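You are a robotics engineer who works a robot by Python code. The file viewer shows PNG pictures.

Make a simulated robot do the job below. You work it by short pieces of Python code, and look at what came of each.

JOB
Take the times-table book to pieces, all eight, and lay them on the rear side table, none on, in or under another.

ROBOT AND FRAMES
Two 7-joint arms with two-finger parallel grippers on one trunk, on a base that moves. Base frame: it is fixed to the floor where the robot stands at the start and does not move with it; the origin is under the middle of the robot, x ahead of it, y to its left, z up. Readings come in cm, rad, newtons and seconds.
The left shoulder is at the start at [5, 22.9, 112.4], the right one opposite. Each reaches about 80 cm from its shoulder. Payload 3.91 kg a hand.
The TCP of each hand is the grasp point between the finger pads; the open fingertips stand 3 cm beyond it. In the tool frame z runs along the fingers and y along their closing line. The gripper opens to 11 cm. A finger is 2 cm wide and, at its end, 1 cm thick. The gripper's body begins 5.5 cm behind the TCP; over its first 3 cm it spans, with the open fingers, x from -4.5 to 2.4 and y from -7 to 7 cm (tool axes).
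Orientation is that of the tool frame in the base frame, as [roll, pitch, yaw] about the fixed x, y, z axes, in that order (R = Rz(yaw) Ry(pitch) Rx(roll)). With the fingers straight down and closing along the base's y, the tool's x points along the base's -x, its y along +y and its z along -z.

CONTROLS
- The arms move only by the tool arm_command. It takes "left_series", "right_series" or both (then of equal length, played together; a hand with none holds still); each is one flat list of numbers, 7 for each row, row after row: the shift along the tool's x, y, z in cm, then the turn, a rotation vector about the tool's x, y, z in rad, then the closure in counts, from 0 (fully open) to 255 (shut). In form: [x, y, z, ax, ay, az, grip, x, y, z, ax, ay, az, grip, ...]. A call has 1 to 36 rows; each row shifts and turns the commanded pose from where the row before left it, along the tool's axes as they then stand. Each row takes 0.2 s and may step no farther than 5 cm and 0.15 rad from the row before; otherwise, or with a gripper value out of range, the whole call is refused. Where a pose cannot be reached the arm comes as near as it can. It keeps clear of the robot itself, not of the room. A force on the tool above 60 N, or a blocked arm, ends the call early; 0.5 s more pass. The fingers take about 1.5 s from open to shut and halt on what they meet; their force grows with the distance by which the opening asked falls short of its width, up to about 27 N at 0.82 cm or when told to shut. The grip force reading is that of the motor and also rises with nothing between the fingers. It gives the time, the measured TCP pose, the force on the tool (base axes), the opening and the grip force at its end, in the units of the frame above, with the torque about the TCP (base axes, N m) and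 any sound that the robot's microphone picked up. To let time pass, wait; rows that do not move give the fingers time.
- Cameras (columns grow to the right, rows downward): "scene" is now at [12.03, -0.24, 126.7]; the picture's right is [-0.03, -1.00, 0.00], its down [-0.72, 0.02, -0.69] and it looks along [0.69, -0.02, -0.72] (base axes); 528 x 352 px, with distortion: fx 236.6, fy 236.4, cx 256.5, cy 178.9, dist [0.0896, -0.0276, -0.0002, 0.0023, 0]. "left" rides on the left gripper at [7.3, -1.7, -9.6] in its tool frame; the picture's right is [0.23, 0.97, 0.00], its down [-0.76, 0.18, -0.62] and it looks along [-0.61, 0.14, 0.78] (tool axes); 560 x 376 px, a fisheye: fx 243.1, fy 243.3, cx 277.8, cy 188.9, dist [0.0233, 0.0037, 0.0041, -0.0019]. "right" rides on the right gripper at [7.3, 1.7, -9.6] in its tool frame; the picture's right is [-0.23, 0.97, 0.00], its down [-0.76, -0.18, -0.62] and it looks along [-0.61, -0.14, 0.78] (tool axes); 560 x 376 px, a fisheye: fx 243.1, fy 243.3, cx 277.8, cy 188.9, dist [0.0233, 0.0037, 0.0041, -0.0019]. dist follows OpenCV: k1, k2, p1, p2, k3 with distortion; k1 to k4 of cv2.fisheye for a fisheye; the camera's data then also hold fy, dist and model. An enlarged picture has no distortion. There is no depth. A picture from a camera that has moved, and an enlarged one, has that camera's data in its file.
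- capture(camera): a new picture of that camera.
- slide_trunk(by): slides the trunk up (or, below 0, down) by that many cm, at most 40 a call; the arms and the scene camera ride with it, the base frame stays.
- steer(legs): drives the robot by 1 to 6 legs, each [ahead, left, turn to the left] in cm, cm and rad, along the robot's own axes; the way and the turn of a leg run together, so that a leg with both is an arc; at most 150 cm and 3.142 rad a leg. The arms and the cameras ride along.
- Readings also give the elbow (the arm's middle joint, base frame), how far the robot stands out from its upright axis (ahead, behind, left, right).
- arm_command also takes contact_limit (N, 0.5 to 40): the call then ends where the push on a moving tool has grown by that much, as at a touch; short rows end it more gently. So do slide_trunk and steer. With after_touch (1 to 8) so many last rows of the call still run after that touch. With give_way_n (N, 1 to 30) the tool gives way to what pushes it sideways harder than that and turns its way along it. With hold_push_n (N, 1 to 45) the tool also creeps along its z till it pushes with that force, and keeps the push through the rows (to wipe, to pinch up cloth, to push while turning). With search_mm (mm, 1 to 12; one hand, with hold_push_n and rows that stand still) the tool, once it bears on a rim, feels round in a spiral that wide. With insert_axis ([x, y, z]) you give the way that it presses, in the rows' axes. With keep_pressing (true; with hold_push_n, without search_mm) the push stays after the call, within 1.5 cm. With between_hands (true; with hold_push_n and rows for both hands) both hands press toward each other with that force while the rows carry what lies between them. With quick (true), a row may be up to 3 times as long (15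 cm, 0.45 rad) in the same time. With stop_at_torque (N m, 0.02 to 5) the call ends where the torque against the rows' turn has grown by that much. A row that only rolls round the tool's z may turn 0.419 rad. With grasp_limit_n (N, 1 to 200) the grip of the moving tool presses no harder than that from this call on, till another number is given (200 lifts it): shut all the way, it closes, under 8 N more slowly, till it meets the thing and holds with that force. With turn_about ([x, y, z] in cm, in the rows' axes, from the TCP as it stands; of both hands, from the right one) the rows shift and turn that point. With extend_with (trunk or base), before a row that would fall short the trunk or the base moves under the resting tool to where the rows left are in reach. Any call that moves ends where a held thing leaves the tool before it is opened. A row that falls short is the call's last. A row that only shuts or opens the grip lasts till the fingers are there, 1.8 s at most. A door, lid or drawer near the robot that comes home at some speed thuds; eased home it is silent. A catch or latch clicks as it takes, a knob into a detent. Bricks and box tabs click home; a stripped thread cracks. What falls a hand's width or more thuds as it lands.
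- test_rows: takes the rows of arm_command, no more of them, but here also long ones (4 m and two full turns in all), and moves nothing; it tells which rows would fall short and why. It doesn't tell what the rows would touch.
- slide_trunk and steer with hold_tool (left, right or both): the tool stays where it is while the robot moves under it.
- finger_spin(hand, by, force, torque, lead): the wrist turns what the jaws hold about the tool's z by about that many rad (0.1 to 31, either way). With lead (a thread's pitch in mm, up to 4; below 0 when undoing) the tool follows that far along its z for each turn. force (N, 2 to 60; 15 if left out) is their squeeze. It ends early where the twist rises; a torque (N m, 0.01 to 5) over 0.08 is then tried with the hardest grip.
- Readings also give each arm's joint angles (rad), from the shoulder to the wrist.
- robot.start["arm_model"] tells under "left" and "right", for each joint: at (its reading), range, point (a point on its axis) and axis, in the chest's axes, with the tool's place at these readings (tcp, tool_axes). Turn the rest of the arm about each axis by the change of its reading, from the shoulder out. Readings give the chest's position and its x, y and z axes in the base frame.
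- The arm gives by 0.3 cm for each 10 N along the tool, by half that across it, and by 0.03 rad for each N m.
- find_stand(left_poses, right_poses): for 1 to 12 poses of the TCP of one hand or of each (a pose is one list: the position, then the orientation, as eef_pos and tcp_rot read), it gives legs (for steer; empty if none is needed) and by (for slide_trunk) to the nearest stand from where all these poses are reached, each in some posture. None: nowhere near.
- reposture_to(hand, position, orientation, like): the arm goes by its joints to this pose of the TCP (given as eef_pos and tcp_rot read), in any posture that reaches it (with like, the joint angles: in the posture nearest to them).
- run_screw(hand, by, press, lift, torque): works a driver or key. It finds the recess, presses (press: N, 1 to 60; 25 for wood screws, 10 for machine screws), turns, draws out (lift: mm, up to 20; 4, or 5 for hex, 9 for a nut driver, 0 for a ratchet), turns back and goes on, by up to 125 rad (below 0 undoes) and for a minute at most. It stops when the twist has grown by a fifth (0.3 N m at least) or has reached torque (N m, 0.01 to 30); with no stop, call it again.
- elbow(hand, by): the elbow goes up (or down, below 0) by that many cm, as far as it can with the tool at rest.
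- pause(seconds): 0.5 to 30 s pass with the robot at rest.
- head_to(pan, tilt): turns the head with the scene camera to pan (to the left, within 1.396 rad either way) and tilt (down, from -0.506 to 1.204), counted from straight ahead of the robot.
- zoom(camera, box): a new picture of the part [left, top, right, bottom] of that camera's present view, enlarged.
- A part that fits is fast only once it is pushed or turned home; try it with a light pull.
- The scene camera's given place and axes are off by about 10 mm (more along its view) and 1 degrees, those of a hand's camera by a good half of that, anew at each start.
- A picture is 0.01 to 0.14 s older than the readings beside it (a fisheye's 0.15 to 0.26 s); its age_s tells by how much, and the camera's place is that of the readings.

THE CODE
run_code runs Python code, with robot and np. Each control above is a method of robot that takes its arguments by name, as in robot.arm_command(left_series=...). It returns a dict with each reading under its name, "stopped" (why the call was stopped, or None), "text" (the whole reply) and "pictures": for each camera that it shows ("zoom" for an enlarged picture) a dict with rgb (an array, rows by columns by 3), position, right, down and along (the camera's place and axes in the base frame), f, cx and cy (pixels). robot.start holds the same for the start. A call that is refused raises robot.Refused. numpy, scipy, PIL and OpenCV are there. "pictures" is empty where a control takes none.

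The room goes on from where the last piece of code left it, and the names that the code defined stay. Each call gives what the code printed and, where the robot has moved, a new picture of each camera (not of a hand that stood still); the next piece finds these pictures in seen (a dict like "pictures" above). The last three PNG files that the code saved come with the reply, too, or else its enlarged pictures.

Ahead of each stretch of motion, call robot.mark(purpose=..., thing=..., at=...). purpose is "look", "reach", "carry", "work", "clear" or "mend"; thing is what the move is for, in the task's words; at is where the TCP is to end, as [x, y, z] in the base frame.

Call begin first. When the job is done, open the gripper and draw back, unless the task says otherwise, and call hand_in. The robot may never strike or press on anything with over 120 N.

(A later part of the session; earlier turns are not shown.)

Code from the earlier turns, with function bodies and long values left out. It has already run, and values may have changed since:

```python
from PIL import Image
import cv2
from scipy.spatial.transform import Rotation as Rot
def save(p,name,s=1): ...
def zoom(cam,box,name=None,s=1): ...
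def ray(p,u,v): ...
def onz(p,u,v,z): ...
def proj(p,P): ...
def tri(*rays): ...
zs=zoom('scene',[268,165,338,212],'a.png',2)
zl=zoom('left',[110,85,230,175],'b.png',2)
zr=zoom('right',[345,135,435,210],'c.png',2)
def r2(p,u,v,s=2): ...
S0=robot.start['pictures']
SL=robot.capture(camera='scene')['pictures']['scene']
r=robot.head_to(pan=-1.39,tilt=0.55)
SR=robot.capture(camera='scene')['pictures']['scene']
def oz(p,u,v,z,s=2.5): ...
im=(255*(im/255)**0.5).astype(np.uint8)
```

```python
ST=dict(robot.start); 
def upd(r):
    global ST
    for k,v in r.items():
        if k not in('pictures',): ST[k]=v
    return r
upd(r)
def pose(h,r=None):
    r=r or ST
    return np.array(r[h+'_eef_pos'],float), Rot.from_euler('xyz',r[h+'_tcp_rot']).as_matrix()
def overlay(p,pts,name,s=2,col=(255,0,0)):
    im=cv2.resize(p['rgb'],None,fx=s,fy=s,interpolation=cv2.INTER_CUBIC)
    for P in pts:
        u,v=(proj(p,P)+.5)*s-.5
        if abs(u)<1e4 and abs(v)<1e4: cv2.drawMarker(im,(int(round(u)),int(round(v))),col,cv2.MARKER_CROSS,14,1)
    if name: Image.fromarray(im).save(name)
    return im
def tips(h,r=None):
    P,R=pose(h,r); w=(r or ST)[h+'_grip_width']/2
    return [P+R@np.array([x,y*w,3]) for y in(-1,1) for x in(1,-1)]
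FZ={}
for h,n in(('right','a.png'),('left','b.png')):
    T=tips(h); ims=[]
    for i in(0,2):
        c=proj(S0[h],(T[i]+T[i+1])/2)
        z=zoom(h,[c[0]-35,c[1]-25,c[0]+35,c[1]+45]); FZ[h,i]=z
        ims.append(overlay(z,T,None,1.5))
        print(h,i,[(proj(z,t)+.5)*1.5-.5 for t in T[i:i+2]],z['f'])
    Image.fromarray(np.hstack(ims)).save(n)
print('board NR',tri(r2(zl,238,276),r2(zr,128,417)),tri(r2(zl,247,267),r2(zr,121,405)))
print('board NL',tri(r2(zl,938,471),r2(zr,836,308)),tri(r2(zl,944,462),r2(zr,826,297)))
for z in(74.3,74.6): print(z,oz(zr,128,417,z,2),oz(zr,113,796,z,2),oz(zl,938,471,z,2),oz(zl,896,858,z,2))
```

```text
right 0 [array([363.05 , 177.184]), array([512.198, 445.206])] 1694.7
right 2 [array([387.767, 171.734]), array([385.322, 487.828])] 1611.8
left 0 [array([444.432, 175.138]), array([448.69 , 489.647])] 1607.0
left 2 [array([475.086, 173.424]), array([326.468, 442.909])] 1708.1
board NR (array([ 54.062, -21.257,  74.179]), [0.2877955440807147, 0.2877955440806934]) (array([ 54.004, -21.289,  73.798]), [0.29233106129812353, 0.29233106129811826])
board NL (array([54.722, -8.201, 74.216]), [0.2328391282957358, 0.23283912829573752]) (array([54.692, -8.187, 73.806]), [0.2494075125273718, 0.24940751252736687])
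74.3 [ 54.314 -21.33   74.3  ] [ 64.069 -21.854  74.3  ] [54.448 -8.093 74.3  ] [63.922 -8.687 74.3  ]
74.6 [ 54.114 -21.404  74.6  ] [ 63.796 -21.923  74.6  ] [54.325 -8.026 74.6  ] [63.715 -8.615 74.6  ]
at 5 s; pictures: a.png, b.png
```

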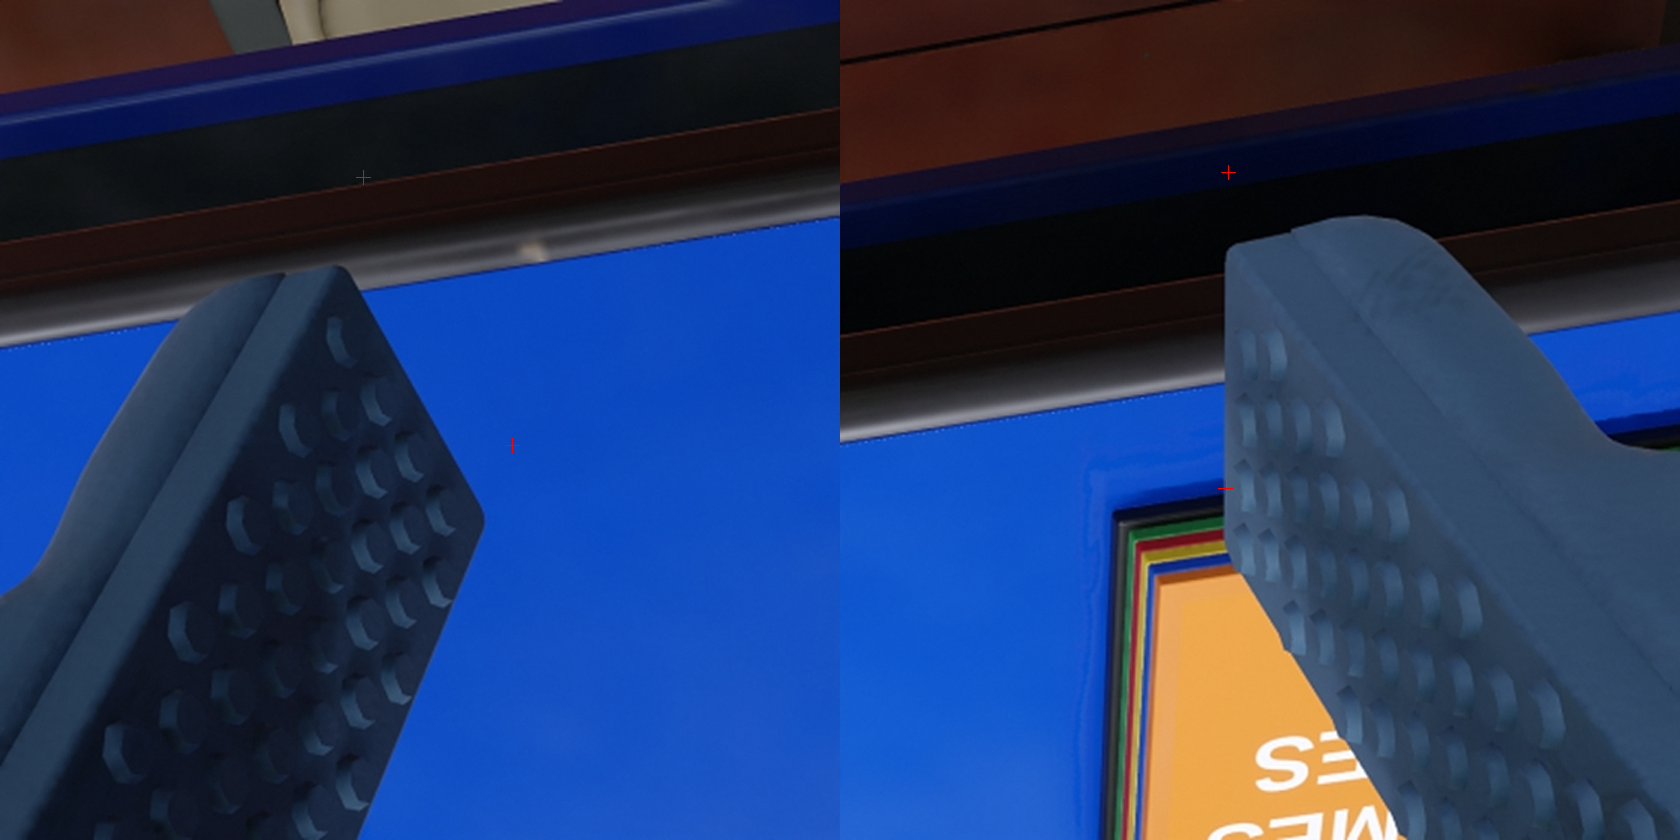

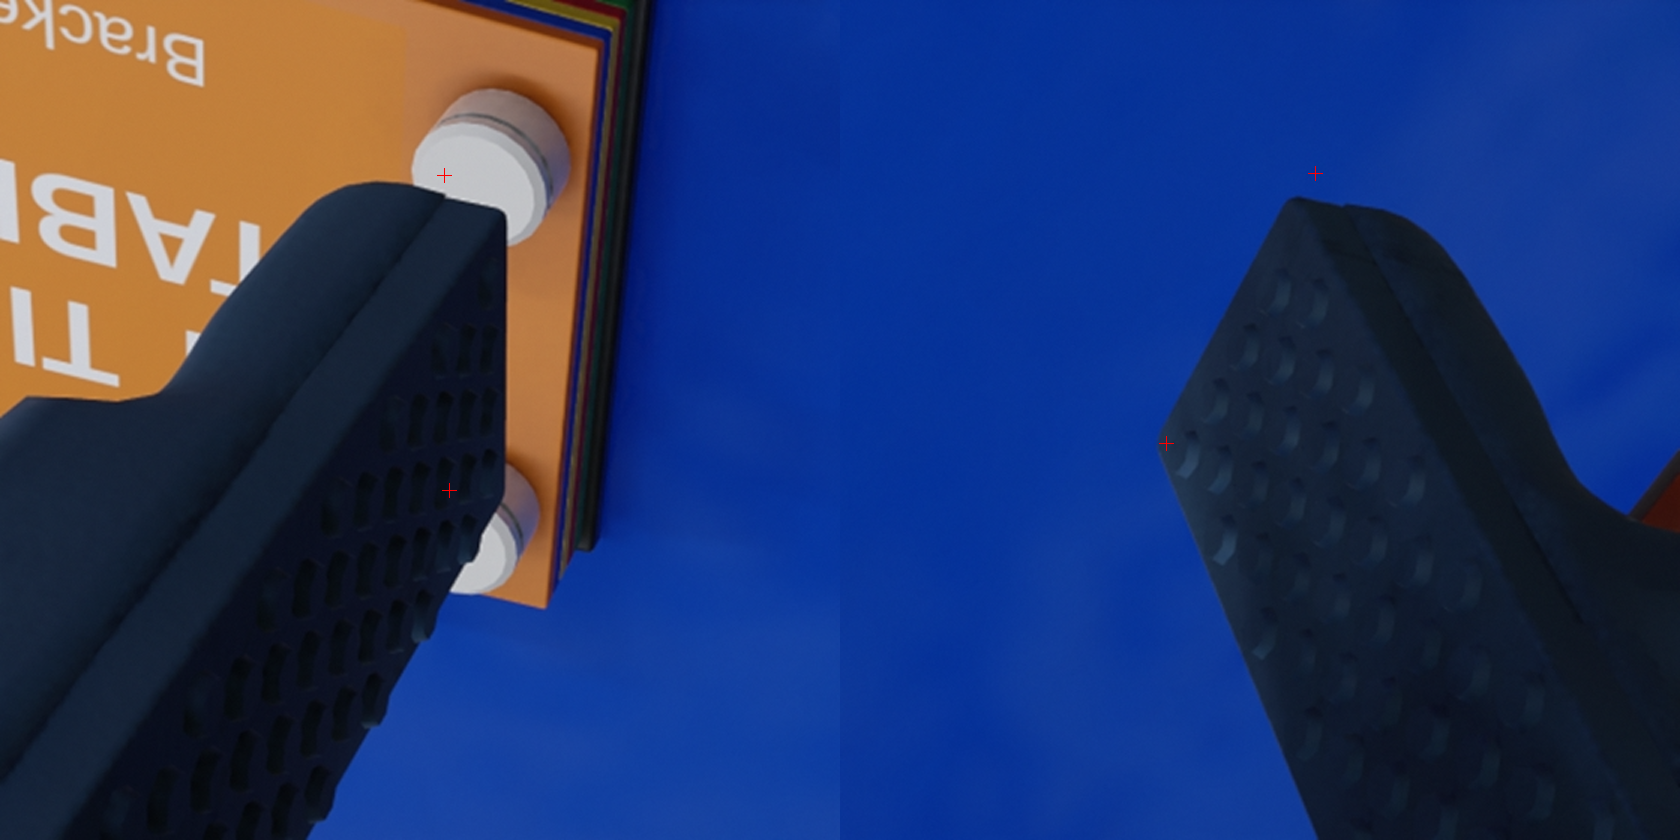

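```python
robot.mark(purpose='look',thing='times-table book',at=list(ST['right_eef_pos']))
r=upd(robot.head_to(pan=-0.3,tilt=0.8))
S1=robot.capture(camera='scene')['pictures']['scene']
SZ={}
for h,n in(('right','a.png'),('left','b.png')):
    T=tips(h); ims=[]
    for i in(0,2):
        c=proj(S1,(T[i]+T[i+1])/2)
        z=zoom('scene',[c[0]-27,c[1]-18,c[0]+27,c[1]+18]); SZ[h,i]=z
        z2=dict(z); z2['rgb']=(255*(z['rgb']/255.)**0.6).astype(np.uint8)
        ims.append(overlay(z2,T,None,1.5))
    Image.fromarray(np.hstack(ims)).save(n)
TIPS0={h:tips(h) for h in('left','right')}
c=proj(S1,[59,-15,75.5]); zs1=zoom('scene',[c[0]-33,c[1]-22,c[0]+33,c[1]+22],'c.png',2)
```

```text
at 7 s; pictures: scene, a.png, b.png, c.png
```

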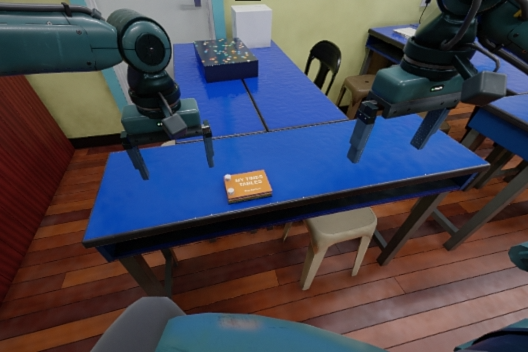

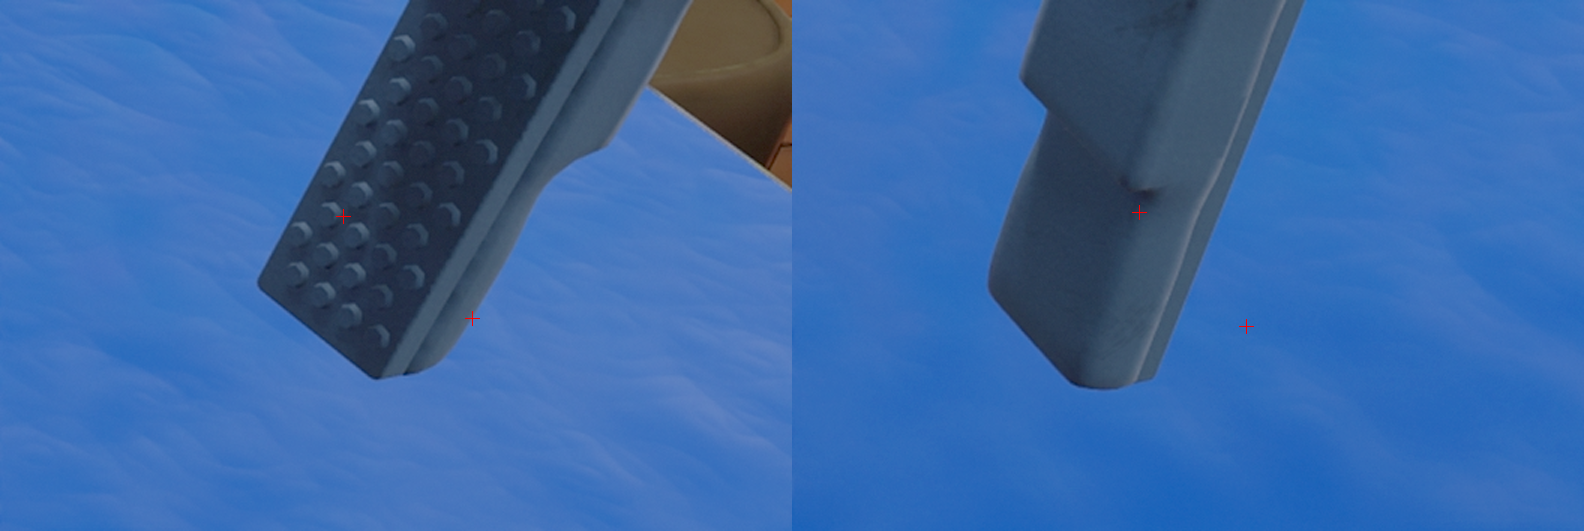

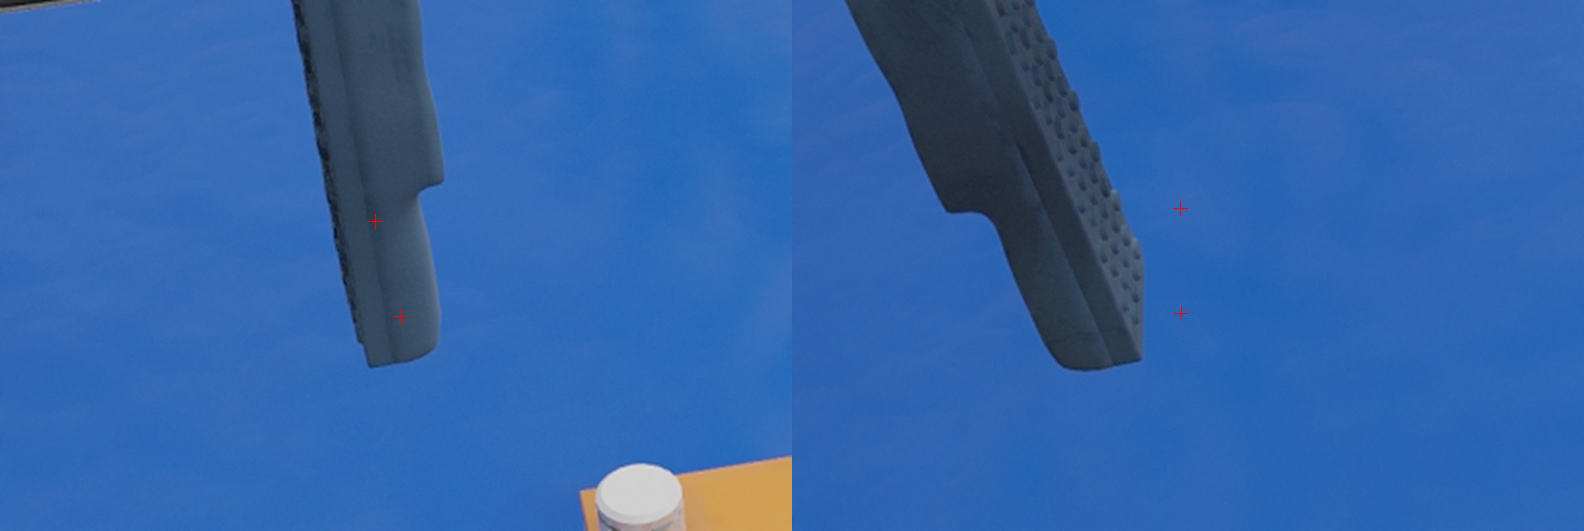

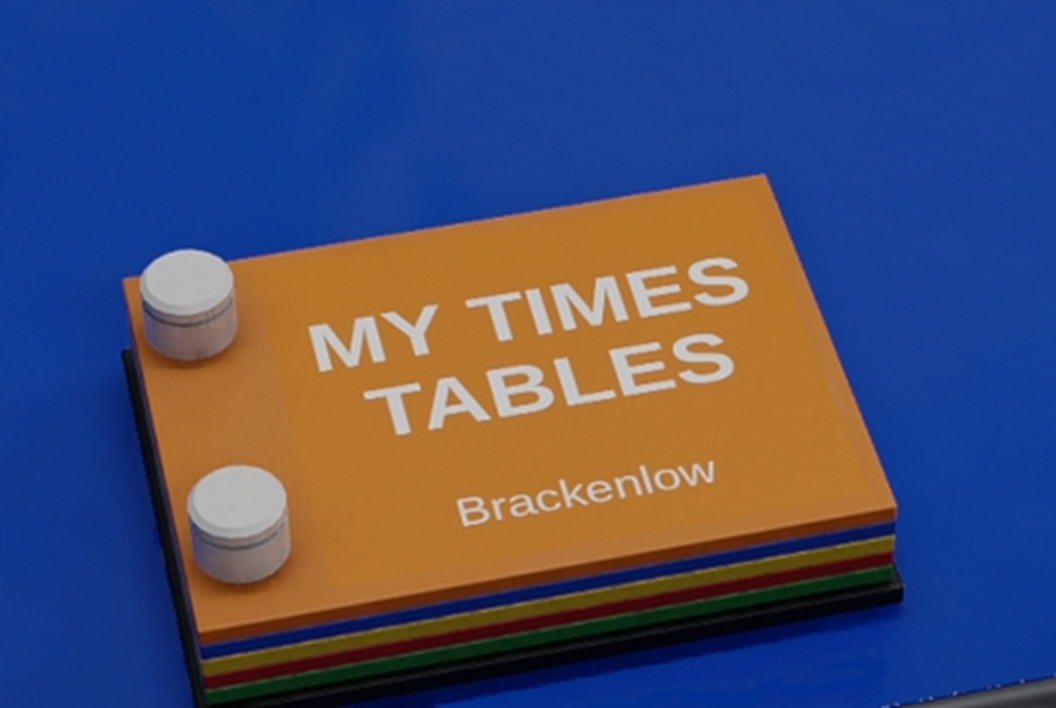

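```python
from scipy.optimize import least_squares
PAR={}; PRI={}
def par(n,v,sig=None):
    PAR[n]=np.array(v,float)
    if sig is not None: PRI[n]=(np.array(v,float),np.array(sig,float))
par('scene',np.zeros(6),[.7,.7,1.2,.012,.012,.012])
for h in('left','right'): par(h,np.zeros(6),[.35,.35,.5,.007,.007,.007])
par('tip',[0.97,0,3.0],[.05,.04,.05])
par('dim',[12.8,9.2,2.5,13.2,9.6,0.45,1.3,2.9,4.0],[1]*9) # L W H, board L W H, cap s, cap half spacing, cap top
par('book',[59,-15,73.8,-0.055])
par('coff',[0,0],[.06,.06])
OBS=[]
def camR(p): 
    M=np.array([p['right'],p['down'],p['along']],float).T
    U,_,Vt=np.linalg.svd(M); return U@Vt
def obs(cam,p,u,v,s,fn,sig=0.002):
    o,d=r2(p,u,v,s); R=camR(p); OBS.append((cam,o,R,R.T@d,fn,sig))
def cor(cam,p):
    e=PAR[cam]; R=camR(p); q=dict(p); q['position']=np.array(p['position'])+R@e[:3]
    R2=R@Rot.from_rotvec(e[3:]).as_matrix(); q['right'],q['down'],q['along']=R2.T; return q
def tipfn(h,sx,sy,r=None):
    P,R=pose(h,r); w=(r or ST)[h+'_grip_width']/2
    return lambda Q: P+R@np.array([sx*Q['tip'][0],sy*(w+Q['tip'][1]),Q['tip'][2]])
def Rz(a): return Rot.from_rotvec([0,0,a]).as_matrix()
def bloc(Q,k):
    L,W,H,Lb,Wb,Hb,cs,ch,ct=Q['dim']; sx=-1 if k[-2]=='N' else 1; sy=1 if k[-1]=='L' else -1
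    if k[0]=='c': return np.array([sx*W/2+Q['coff'][0],sy*L/2+Q['coff'][1],H])
    if k[0]=='b': return np.array([sx*Wb/2,sy*Lb/2,Hb])
    if k[0]=='t': return np.array([sx*Wb/2,sy*Lb/2,0])
    if k[0]=='k': return np.array([sx*ch,L/2-cs,ct])
def bk(k,name='book'):
    return lambda Q: Q[name][:3]+Rz(Q[name][3])@bloc(Q,k)
def solve(show=True):
    names=list(PAR); sizes=[len(PAR[n]) for n in names]
    def unp(x): return dict(zip(names,np.split(x,np.cumsum(sizes)[:-1])))
    def f(x):
        Q=unp(x); res=[]; RR={c:Rot.from_rotvec(Q[c][3:]).as_matrix() for c in('scene','left','right')}
        for cam,o,R,d,fn,sig in OBS:
            c=RR[cam].T@(R.T@(fn(Q)-o)-Q[cam][:3]); c/=np.linalg.norm(c); res.append((c-d)/sig)
        for n,(m,s) in PRI.items(): res.append((Q[n]-m)/s)
        return np.concatenate(res)
    s=least_squares(f,np.concatenate([PAR[n] for n in names]),loss='soft_l1',f_scale=2,x_scale='jac')
    PAR.update(unp(s.x)); sd=unp(np.sqrt(np.diag(np.linalg.pinv(s.jac.T@s.jac))))
    if show:
        for n in names: print(n,PAR[n],'+-',sd[n])
        print('res',np.round(np.linalg.norm(s.fun[:3*len(OBS)].reshape(-1,3),axis=1),1))
for h,i,sx,u,v in[('right',0,1,340,261),('right',0,-1,487,521),('right',2,1,387,246),('right',2,-1,385,549),('left',0,1,506,209),('left',0,-1,504,505),('left',2,1,452,195),('left',2,-1,317,444)]:
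    obs(h,FZ[h,i],u,v,1.5,tipfn(h,sx,i-1),0.002)
for h,i,sx,u,v in[('right',0,1,377,381),('right',0,-1,256,286),('right',2,1,1155-792,379),('left',0,1,367,368),('left',2,1,1143-792,360),('left',2,-1,1143-792,260)]:
    obs('scene',SZ[h,i],u,v,1.5,tipfn(h,sx,i-1),0.002)
for k,u,v in[('cNL',183,499),('cNR',869,518),('cFR',792,174),('cFL',166,157),('tNL',164,589),('tNR',856,609),('bFL',149,224),('kNL',241,379),('kFL',227,168)]: obs('scene',zs,u,v,2,bk(k),0.0008)
for k,u,v in[('cNL',198,634),('cNR',897,502),('cFR',765,174),('cFL',123,279),('tNR',903,601),('bNR',904,586),('bFL',121,350),('kNL',238,495),('kFL',187,277)]: obs('scene',zs1,u,v,2,bk(k),0.0008)
for k,u,v in[('cNL',903,512),('cNR',183,314),('cFR',255,752),('cFL',867,897),('bNR',237,273),('tNR',247,267),('tNL',944,462),('bFL',897,858)]: obs('left',zl,u,v,2,bk(k),0.0015)
for k,u,v in[('cNL',883,369),('cNR',166,477),('cFR',147,848),('tNR',121,405),('tNL',826,297),('bNL',836,306),('bFR',112,796)]: obs('right',zr,u,v,2,bk(k),0.0015)
solve()
```

```text
scene [ 0.586  0.233 -0.551  0.02   0.002 -0.004] +- [0.208 0.176 0.086 0.004 0.004 0.001]
left [-0.134  0.045 -0.635  0.004  0.001 -0.001] +- [0.061 0.083 0.103 0.005 0.003 0.002]
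right [-0.022 -0.301  0.138  0.01   0.005  0.006] +- [0.059 0.061 0.098 0.003 0.003 0.002]
tip [0.973 0.025 3.   ] +- [0.013 0.032 0.049]
dim [12.616  9.077  2.436 12.977  9.457  0.387  1.061  2.808  3.853] +- [0.06  0.069 0.071 0.063 0.084 0.068 0.039 0.042 0.069]
book [ 58.322 -15.037  74.395  -0.056] +- [0.213 0.076 0.229 0.003]
coff [-0.014  0.003] +- [0.046 0.024]
res [0.1 0.2 0.2 0.1 0.4 0.6 0.4 0.3 0.4 0.2 0.7 0.8 0.5 0.6 0.1 0.5 0.5 0.2
 0.3 0.5 0.9 0.4 0.4 0.3 1.4 0.4 0.2 0.1 0.4 0.2 0.4 0.4 0.3 0.1 0.3 0.5
 0.2 0.2 0.5 0.5 0.6 0.4 0.3 0.5 0.5 0.6 0.8]
at 7 s; pictures: none, as the robot has not moved
```

```python
from scipy.spatial.transform import Slerp
GR={'left':0,'right':0}
def w2g(w): return float(np.clip(255*(1-w/11.0),0,255))
def path(P0,R0,g0,wps,vs=4.0,ws=0.135,n=None,blend=0.35):
    """wps: list of (P,R,grip); returns poses, corners rounded, eased ends"""
    Ps=[np.array(P0,float)]+[np.array(w[0],float) for w in wps]; Rs=[R0]+[w[1] for w in wps]; gs=[g0]+[w[2] for w in wps]
    seg=[max(np.linalg.norm(Ps[i+1]-Ps[i])/(wps[i][3] if len(wps[i])>3 else vs),Rot.from_matrix(Rs[i].T@Rs[i+1]).magnitude()/ws,1e-3) for i in range(len(wps))]
    t=np.r_[0,np.cumsum(seg)]; T=t[-1]
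    if n is None: n=int(np.ceil(T+(1.0 if T>1 else 0)))
    w=np.ones(n)
    if n>=3: w[0]=w[-1]=0.5
    s=np.minimum(np.cumsum(w)/w.sum()*T,T); sl=Slerp(t,Rot.from_matrix(np.array(Rs))); A=np.array(Ps); out=[]
    for k,x in enumerate(s):
        b=min(blend,x,T-x); xs=[x-b,x,x+b]
        P=np.array([np.mean(np.interp(xs,t,A[:,j])) for j in range(3)])
        out.append((P,sl(x).as_matrix(),float(np.interp(x,t,gs))))
    return out
def torows(P,R,ps):
    rows=[]
    for P1,R1,g in ps:
        rows+=list(R.T@(P1-P))+list(Rot.from_matrix(R.T@R1).as_rotvec())+[int(round(g))]; P,R=P1,R1
    return [float(x) for x in rows]
def series(left=None,right=None,**kw):
    W={h:w for h,w in(('left',left),('right',right)) if w}
    n=kw.pop('n',None) or max(len(path(*pose(h),GR[h],w,**kw)) for h,w in W.items())
    return {h+'_series':torows(*pose(h),path(*pose(h),GR[h],w,n=n,**kw)) for h,w in W.items()}
def brief(r,hs=('left','right')):
    print('t',r.get('time'),'stopped:',r['stopped'],'| base',r.get('robot x, y, heading'),'chest',r.get('chest position'))
    for h in hs: print(' ',h,r[h+'_eef_pos'],r[h+'_tcp_rot'],'F',r[h+'_wrist_force'],'T',r[h+'_wrist_torque'],'w',r[h+'_grip_width'],'gf',r[h+'_gripper_force'],'q',r[h+'_joint angles'],'el',r[h+'_elbow'])
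    known=('time','left_','right_','trunk travel','robot x','stands out','chest ','head pan')
    for l in r['text'].split('\n'):
        if not l.startswith(known) or 'mean' in l: print('  *',l)
def cmd(S,show=True,**kw):
    r=upd(robot.arm_command(**S,**kw))
    for k,v in S.items(): GR[k.split('_')[0]]=v[-1]
    if show: brief(r,[k.split('_')[0] for k in S])
    return r
def grip(h,g,n=1,**kw): return cmd({h+'_series':[0,0,0,0,0,0,int(g)]*n},**kw)
def toolR(az,tilt=0.0):
    """az: azimuth of the tool's x (camera side); tilt: fingertips swing toward that side"""
    x=np.array([np.cos(tilt),0,np.sin(tilt)]); z=np.array([np.sin(tilt),0,-np.cos(tilt)])
    return Rz(az)@np.array([x,np.cross(z,x),z]).T
def mark(p,t,P): robot.mark(purpose=p,thing=t,at=[float(round(x,1)) for x in P])
AM=robot.start['arm_model']
def fk(h,q):
    m=AM[h]; R=np.eye(3); t=np.zeros(3); pts=[]
    for i in range(7):
        p=np.array(m['point'][i]); a=np.array(m['axis'][i]); a=a/np.linalg.norm(a); pts.append(R@p+t)
        Ri=Rot.from_rotvec(a*(q[i]-m['at'][i])).as_matrix(); t=R@(p-Ri@p)+t; R=R@Ri
    return R@np.array(m['tcp'])+t, R@np.array(m['tool_axes']).T, np.array(pts)
TH=np.radians(50)
def bookgrasp():
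    b=PAR['book']; R=toolR(np.pi/2+b[3],TH)
    tip=b[:3]+Rz(b[3])@np.array([0,-0.3,0.4+0.3+np.sin(TH)])
    return tip-3*R[:,2],R
Pg,Rg=bookgrasp(); Ppre=Pg+np.array([0,-1.0,3.6]); print(Pg)
S=series(right=[(Ppre+[-3,-3,6],Rg,0),(Ppre,Rg,0,3)])
print(len(S['right_series'])//7); print(robot.test_rows(**S)['text'])
print(robot.test_rows(**series(right=[(Ppre,Rg,0),(Pg,Rg,0)]))['text'])
```

```text
[ 58.176 -17.631  77.789]
17
every row is in reach
every row is in reach
at 7 s; pictures: scene
```

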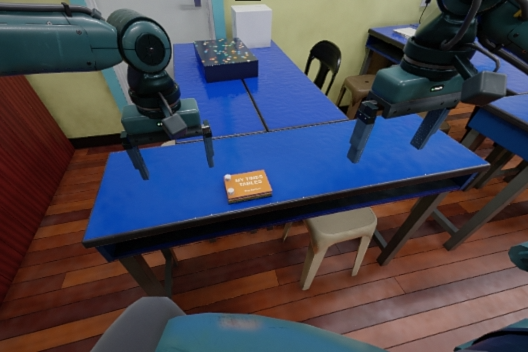

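```python
mark('reach','times-table book',Ppre)
r=cmd(S); brief(r,['left'])
p=robot.capture(camera='right')['pictures']['right']
keys=['cNL','cNR','cFR','cFL','kNL','kFL','bNL','bFL','bNR','bFR']
pts=[bk(k)(PAR) for k in keys]
def zoomon(cam,pts,m=8,name=None,s=2,show=True,gamma=1):
    p=cor(cam,robot.capture(camera=cam)['pictures'][cam]); uv=np.array([proj(p,P) for P in pts]); H,W=p['rgb'].shape[:2]
    z=zoom(cam,[max(0,uv[:,0].min()-m),max(0,uv[:,1].min()-m),min(W,uv[:,0].max()+m),min(H,uv[:,1].max()+m)])
    q=cor(cam,z); q['rgb']=(255*(z['rgb']/255.)**gamma).astype(np.uint8)
    overlay(q,pts if show else [],name,s); return z
zr2=zoomon('right',pts,8,'a.png')
print({k:np.round((proj(cor('right',zr2),P)+.5)*2-.5) for k,P in zip(keys,pts)})
zs2=zoomon('scene',pts+tips('right'),6,'b.png')
```

```text
t 10.3 stopped: None | base [-0.07, -0.22, -0.002] chest [0.05, -0.02, 112.25]
  right [58.24, -18.52, 81.41] [3.136, -0.874, 1.522] F [-0.4, 0.0, -1.0] T [0.0, -0.01, 0.03] w 10.99 gf 0.1 q [0.993, 0.569, -1.009, 0.906, -1.201, 1.269, -1.487] el [28.44, -38.14, 98.36]
  * right joints allow a turn about the tool's z of: [4.712, -1.396]
t 10.3 stopped: None | base [-0.07, -0.22, -0.002] chest [0.05, -0.02, 112.25]
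  left [48.09, 1.02, 98.38] [-3.141, 0.0, -3.14] F [-0.6, -0.3, 0.0] T [0.03, -0.04, 0.0] w 10.97 gf 0.1 q [1.881, 0.215, -1.836, 1.44, 1.899, -1.424, 1.159] el [34.47, 27.82, 121.15]
  * right joints allow a turn about the tool's z of: [4.712, -1.396]
{'cNL': array([157., 222.]), 'cNR': array([ 242., 1061.]), 'cFR': array([942., 957.]), 'cFL': array([744.,  77.]), 'kNL': array([237., 203.]), 'kFL': array([634., 106.]), 'bNL': array([198., 282.]), 'bFL': array([751., 150.]), 'bNR': array([ 282., 1062.]), 'bFR': array([932., 966.])}
at 10 s; pictures: scene, right, a.png, b.png
```

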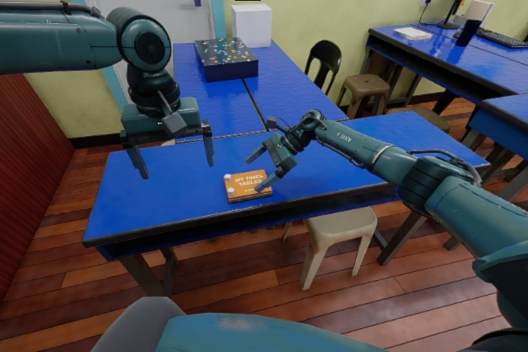

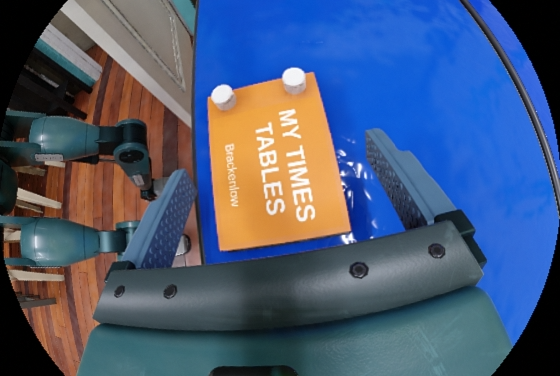

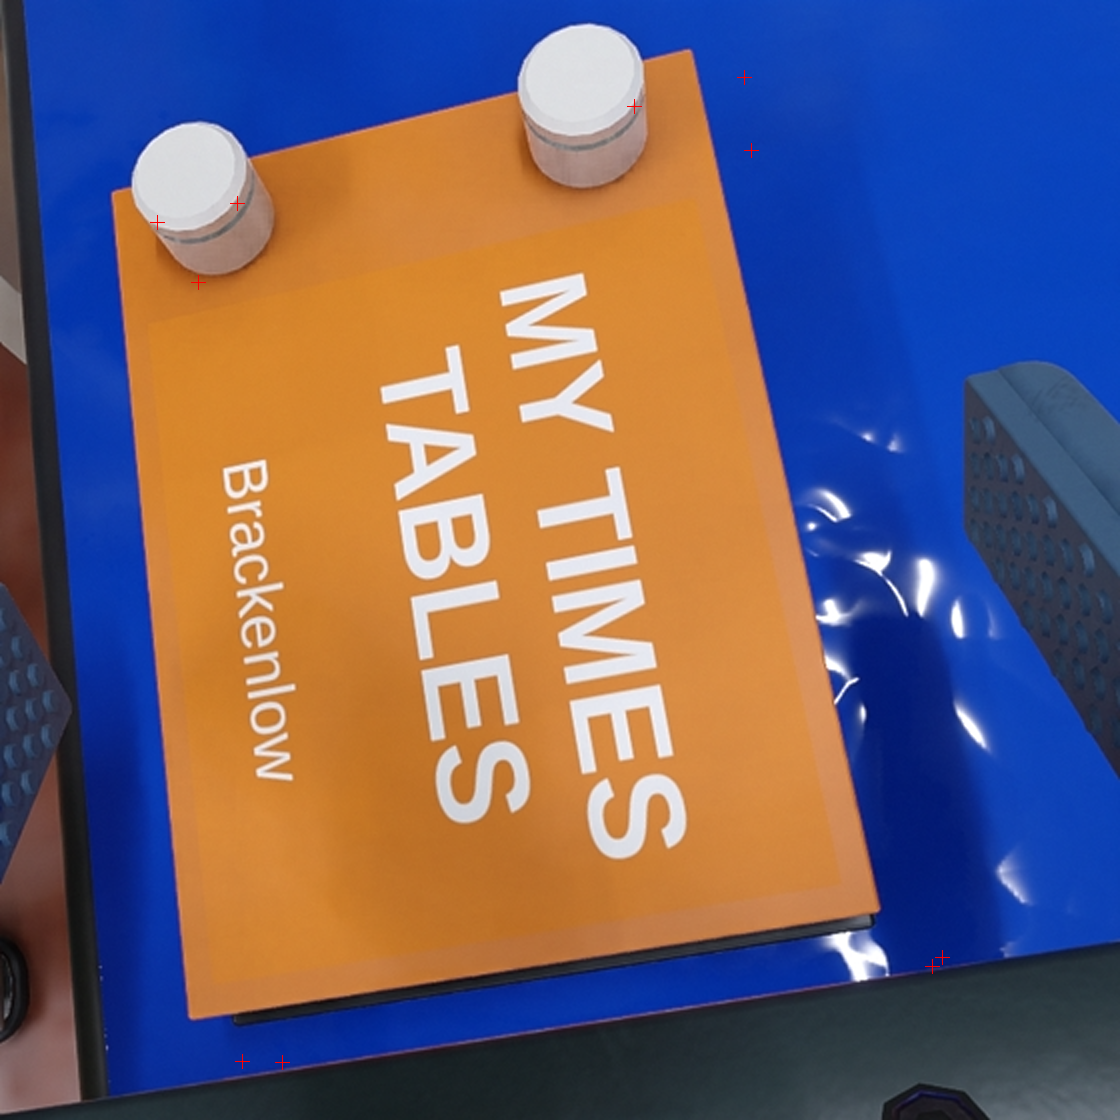

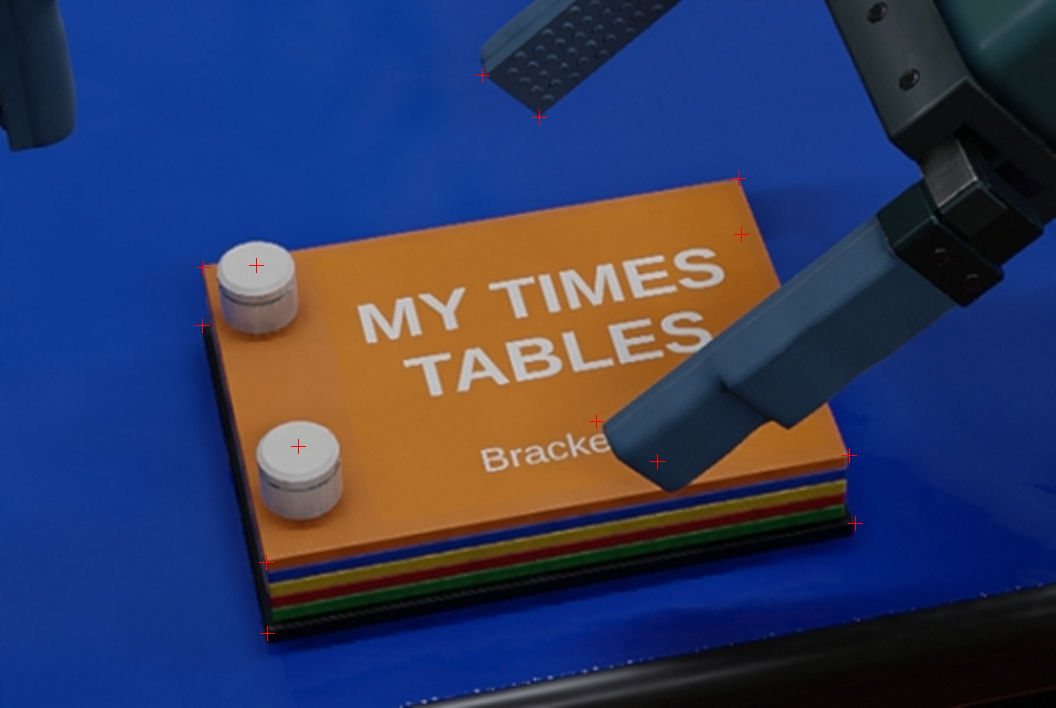

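```python
for k,u,v in[('cNL',111,192),('cNR',189,1020),('cFR',880,910),('cFL',691,49),('kNL',189,173),('kFL',582,76),('tNR',235,1026),('tFR',875,927)]: obs('right',zr2,u,v,2,bk(k),0.002)
obs('scene',zs2,481,73,2,tipfn('right',1,1),0.0012); obs('scene',zs2,539,116,2,tipfn('right',-1,1),0.0012)
solve()
T=tips('right')
zl2=zoomon('left',T,10,'a.png',gamma=0.7)
print([(proj(cor('left',zl2),t)+.5)*2-.5 for t in T])
pr=robot.capture(camera='right')['pictures']['right']; PR_back=pr
z=zoom('right',[0,60,200,330],'b.png',2)
```

```text
scene [ 0.772  0.254 -0.708  0.022 -0.003 -0.005] +- [0.188 0.15  0.091 0.002 0.003 0.001]
left [-0.245  0.225 -1.077  0.008  0.008  0.001] +- [0.046 0.066 0.11  0.003 0.002 0.002]
right [-0.195 -0.12  -0.349  0.012  0.016  0.004] +- [0.04  0.057 0.093 0.002 0.002 0.002]
tip [0.995 0.155 2.881] +- [0.014 0.034 0.066]
dim [12.427  8.95   2.359 12.806  9.402  0.339  1.062  2.775  3.735] +- [0.033 0.034 0.05  0.035 0.043 0.058 0.033 0.024 0.055]
book [ 57.792 -14.732  75.259  -0.054] +- [0.024 0.049 0.082 0.002]
coff [-0.014 -0.   ] +- [0.022 0.02 ]
res [1.4 1.5 0.5 0.8 0.5 0.4 0.2 0.4 1.2 0.8 1.3 1.3 0.2 0.4 0.4 0.8 0.6 0.3
 0.1 0.7 1.3 0.6 0.7 0.3 1.6 0.9 0.6 0.6 1.  0.1 0.7 0.7 0.4 0.1 0.8 0.4
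 0.8 0.4 0.3 0.8 0.9 0.9 0.9 0.6 0.3 0.3 0.8 0.4 0.8 1.6 0.4 0.9 0.6 1.5
 0.6 2.8 2.4]
[array([573.55 , 227.554]), array([517.809, 154.086]), array([ 632.708, 1006.133]), array([585.511, 924.51 ])]
at 10 s; pictures: a.png, b.png
```

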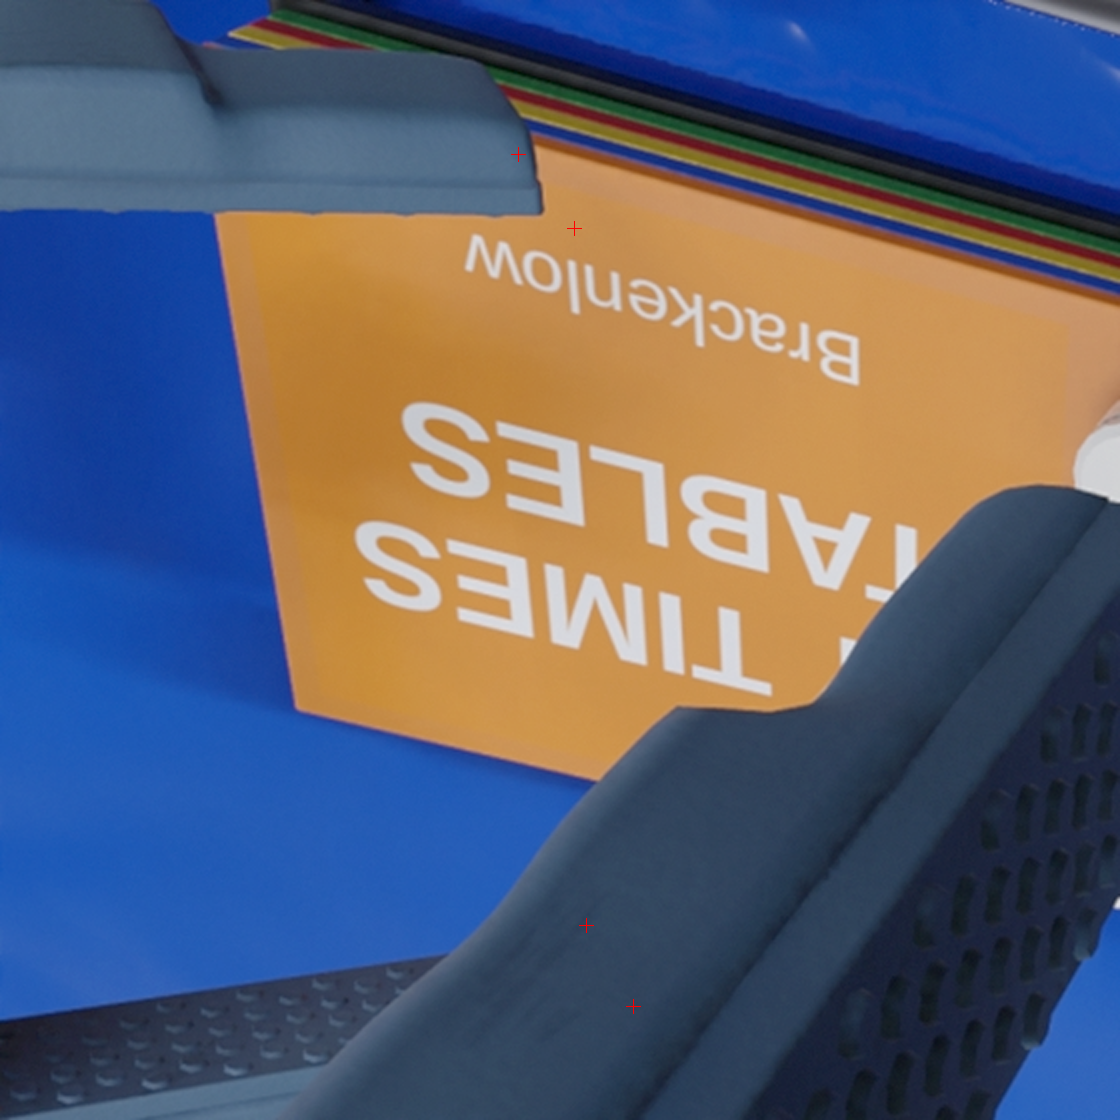

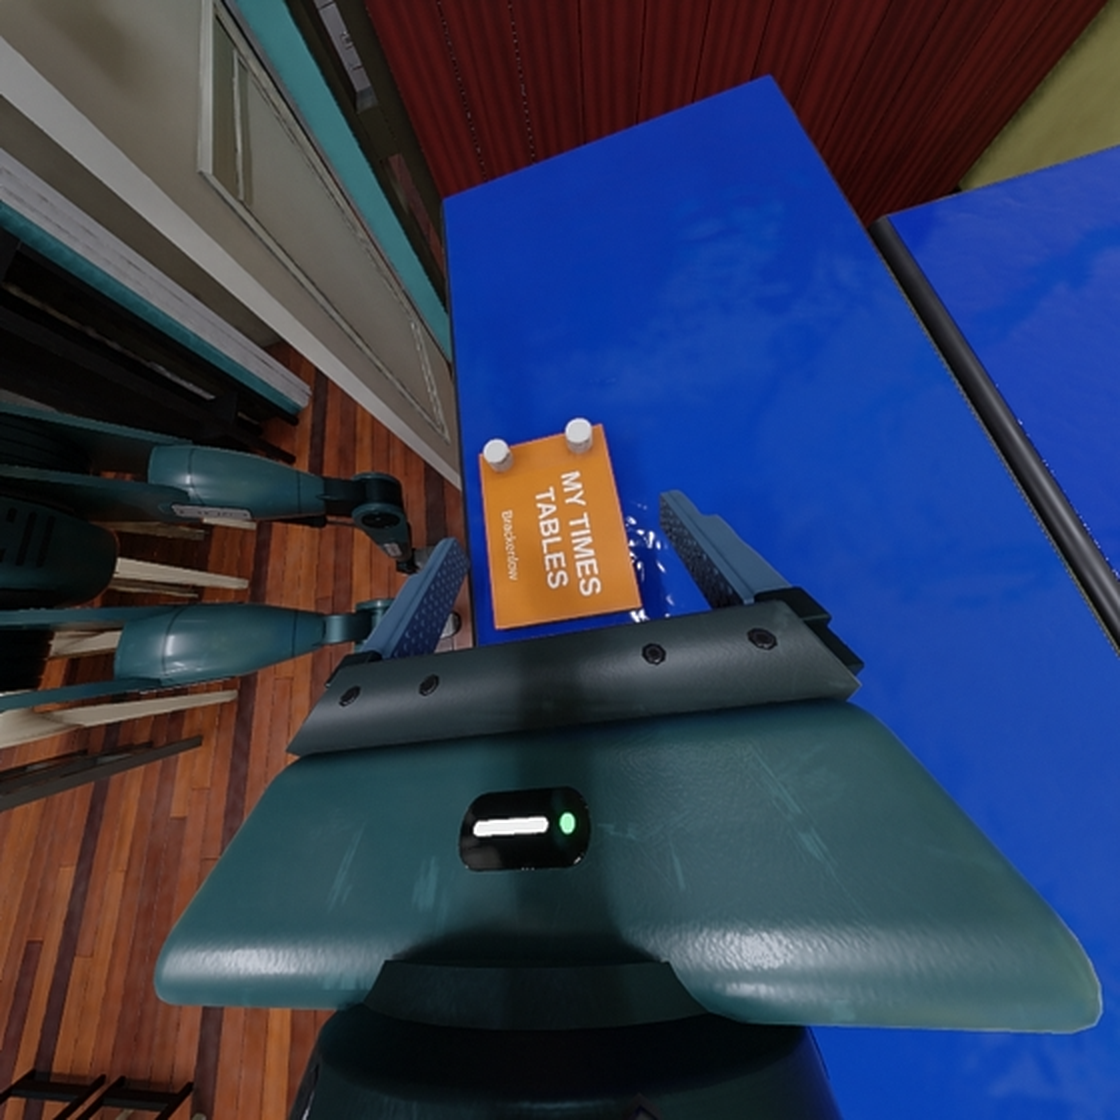

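```python
OBS=[]; STN={}
def station(n,h,sp=0.15,sr=0.004,r=None):
    r=r or ST; STN[n]=(*pose(h,r),r[h+'_grip_width']/2); par(n,np.zeros(6),[sp]*3+[sr]*3)
def sfw(Q,n,X): P=STN[n][0]; return X+Q[n][:3]+np.cross(Q[n][3:],X-P)
def sbw(Q,n,X): P=STN[n][0]; return X-Q[n][:3]-np.cross(Q[n][3:],X-P)
def tipf(n,sx,sy):
    P,R,w=STN[n]; return lambda Q: sfw(Q,n,P+R@np.array([sx*Q['tip'][0],sy*(w+Q['tip'][1]),Q['tip'][2]]))
def ob(cam,p,u,v,s,fn,sig=0.002,st=None):
    obs(cam,p,u,v,s,(lambda Q: sbw(Q,st,fn(Q))) if st else fn,sig)
par('tip',[0.99,0.05,3.0],[.04,.06,.05])
station('L0','left',r=robot.start); station('R0','right',r=robot.start); station('R1','right',sp=0.01)
for h,i,sx,u,v in[('right',0,1,340,261),('right',0,-1,487,521),('right',2,1,387,246),('right',2,-1,385,549),('left',0,1,506,209),('left',0,-1,504,505),('left',2,1,452,195),('left',2,-1,317,444)]:
    n=h[0].upper()+'0'; ob(h,FZ[h,i],u,v,1.5,tipf(n,sx,i-1),0.0015,n)
for h,i,sx,u,v in[('right',0,1,377,381),('right',0,-1,256,286),('right',2,1,1155-792,379),('left',0,1,367,368),('left',2,1,1143-792,360),('left',2,-1,1143-792,260)]:
    ob('scene',SZ[h,i],u,v,1.5,tipf(h[0].upper()+'0',sx,i-1),0.001)
for k,u,v in[('cNL',183,499),('cNR',869,518),('cFR',792,174),('cFL',166,157),('tNL',164,589),('tNR',856,609),('bFL',149,224),('kNL',241,379),('kFL',227,168)]: ob('scene',zs,u,v,2,bk(k),0.0008)
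for k,u,v in[('cNL',198,634),('cNR',897,502),('cFR',765,174),('cFL',123,279),('tNR',903,601),('bNR',904,586),('bFL',121,350),('kNL',238,495),('kFL',187,277)]: ob('scene',zs1,u,v,2,bk(k),0.0008)
for k,u,v in[('cNL',903,512),('cNR',183,314),('cFR',255,752),('cFL',867,897),('bNR',237,273),('tNR',247,267),('tNL',944,462),('bFL',897,858)]: ob('left',zl,u,v,2,bk(k),0.0015,'L0')
for k,u,v in[('cNL',883,369),('cNR',166,477),('cFR',147,848),('tNR',121,405),('tNL',826,297),('bNL',836,306),('bFR',112,796)]: ob('right',zr,u,v,2,bk(k),0.0015,'R0')
for k,u,v in[('cNL',111,192),('cNR',189,1020),('cFR',880,910),('cFL',691,49),('kNL',189,173),('kFL',582,76),('tNR',235,1026),('tFR',875,927)]: ob('right',zr2,u,v,2,bk(k),0.002,'R1')
ob('scene',zs2,481,73,2,tipf('R1',1,1),0.001); ob('scene',zs2,539,116,2,tipf('R1',-1,1),0.001)
ob('left',zl2,544,214,2,tipf('R1',1,-1),0.0015,'L0')
solve()
print(bookgrasp()[0])
```

```text
scene [ 0.469  0.431 -0.631  0.023 -0.    -0.007] +- [0.203 0.205 0.115 0.003 0.003 0.002]
left [-0.148  0.141 -0.937  0.006  0.002 -0.001] +- [0.073 0.079 0.083 0.005 0.004 0.002]
right [-0.155 -0.197 -0.185  0.012  0.013  0.006] +- [0.075 0.071 0.072 0.004 0.004 0.002]
tip [0.99  0.127 2.97 ] +- [0.01  0.023 0.05 ]
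dim [12.433  8.946  2.351 12.802  9.389  0.336  1.063  2.775  3.723] +- [0.036 0.036 0.049 0.038 0.045 0.058 0.033 0.024 0.055]
book [ 57.772 -14.619  75.134  -0.053] +- [0.031 0.05  0.071 0.002]
coff [-0.011 -0.   ] +- [0.022 0.02 ]
L0 [-0.061  0.221 -0.092 -0.001  0.002  0.001] +- [0.094 0.078 0.095 0.003 0.004 0.003]
R0 [ 0.122  0.105 -0.059  0.003  0.002  0.003] +- [0.101 0.108 0.095 0.003 0.004 0.003]
R1 [-0.    -0.002  0.001 -0.001 -0.     0.005] +- [0.01  0.01  0.01  0.004 0.003 0.003]
res [0.7 0.7 0.5 0.7 0.6 0.7 0.3 0.5 0.8 0.5 0.8 1.3 0.7 0.4 0.4 0.7 0.7 0.4
 0.2 0.9 1.1 0.7 0.6 0.4 1.5 0.9 0.5 0.5 1.  0.2 0.5 0.7 0.4 0.1 0.6 0.3
 0.7 0.4 0.3 0.8 0.5 0.7 0.4 0.3 0.1 0.3 0.4 0.3 0.7 1.9 0.6 0.8 0.5 1.4
 0.7 3.9 3.3 0.6]
[ 57.636 -17.213  78.528]
at 10 s; pictures: none, as the robot has not moved
```

```python
Pg,Rg=bookgrasp()
mark('reach','times-table book',Pg)
r=cmd(series(right=[(Pg,Rg,0,1.2)]),contact_limit=6)
if r['stopped'] is None:
    r=grip('right',255)
zr3=zoomon('right',[bk(k)(PAR) for k in keys]+tips('right'),8,'a.png')
zs3=zoomon('scene',[bk(k)(PAR) for k in keys]+tips('right'),6,'b.png')
```

```text
t 12.1 stopped: None | base [-0.07, -0.22, -0.002] chest [0.06, -0.01, 112.24]
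  right [57.65, -17.18, 78.54] [-3.135, -0.873, 1.512] F [0.2, -0.3, 0.4] T [0.0, -0.01, -0.03] w 10.99 gf 0.0 q [0.953, 0.532, -1.018, 0.878, -1.208, 1.227, -1.518] el [28.01, -37.26, 97.15]
  * right joints allow a turn about the tool's z of: [4.712, -1.396]
t 13.2 stopped: None | base [-0.07, -0.22, -0.002] chest [0.05, -0.02, 112.24]
  right [57.65, -17.22, 78.56] [-3.137, -0.874, 1.512] F [0.2, 0.2, -0.4] T [0.0, 0.0, 0.02] w 8.97 gf 26.8 q [0.953, 0.534, -1.016, 0.88, -1.208, 1.227, -1.518] el [28.01, -37.26, 97.15]
  * left_mean force: [0.3, -0.24, -0.04]
  * right_mean force: [0.04, 0.36, 0.32]
  * right joints allow a turn about the tool's z of: [4.712, -1.396]
at 13 s; pictures: scene, right, a.png, b.png
```

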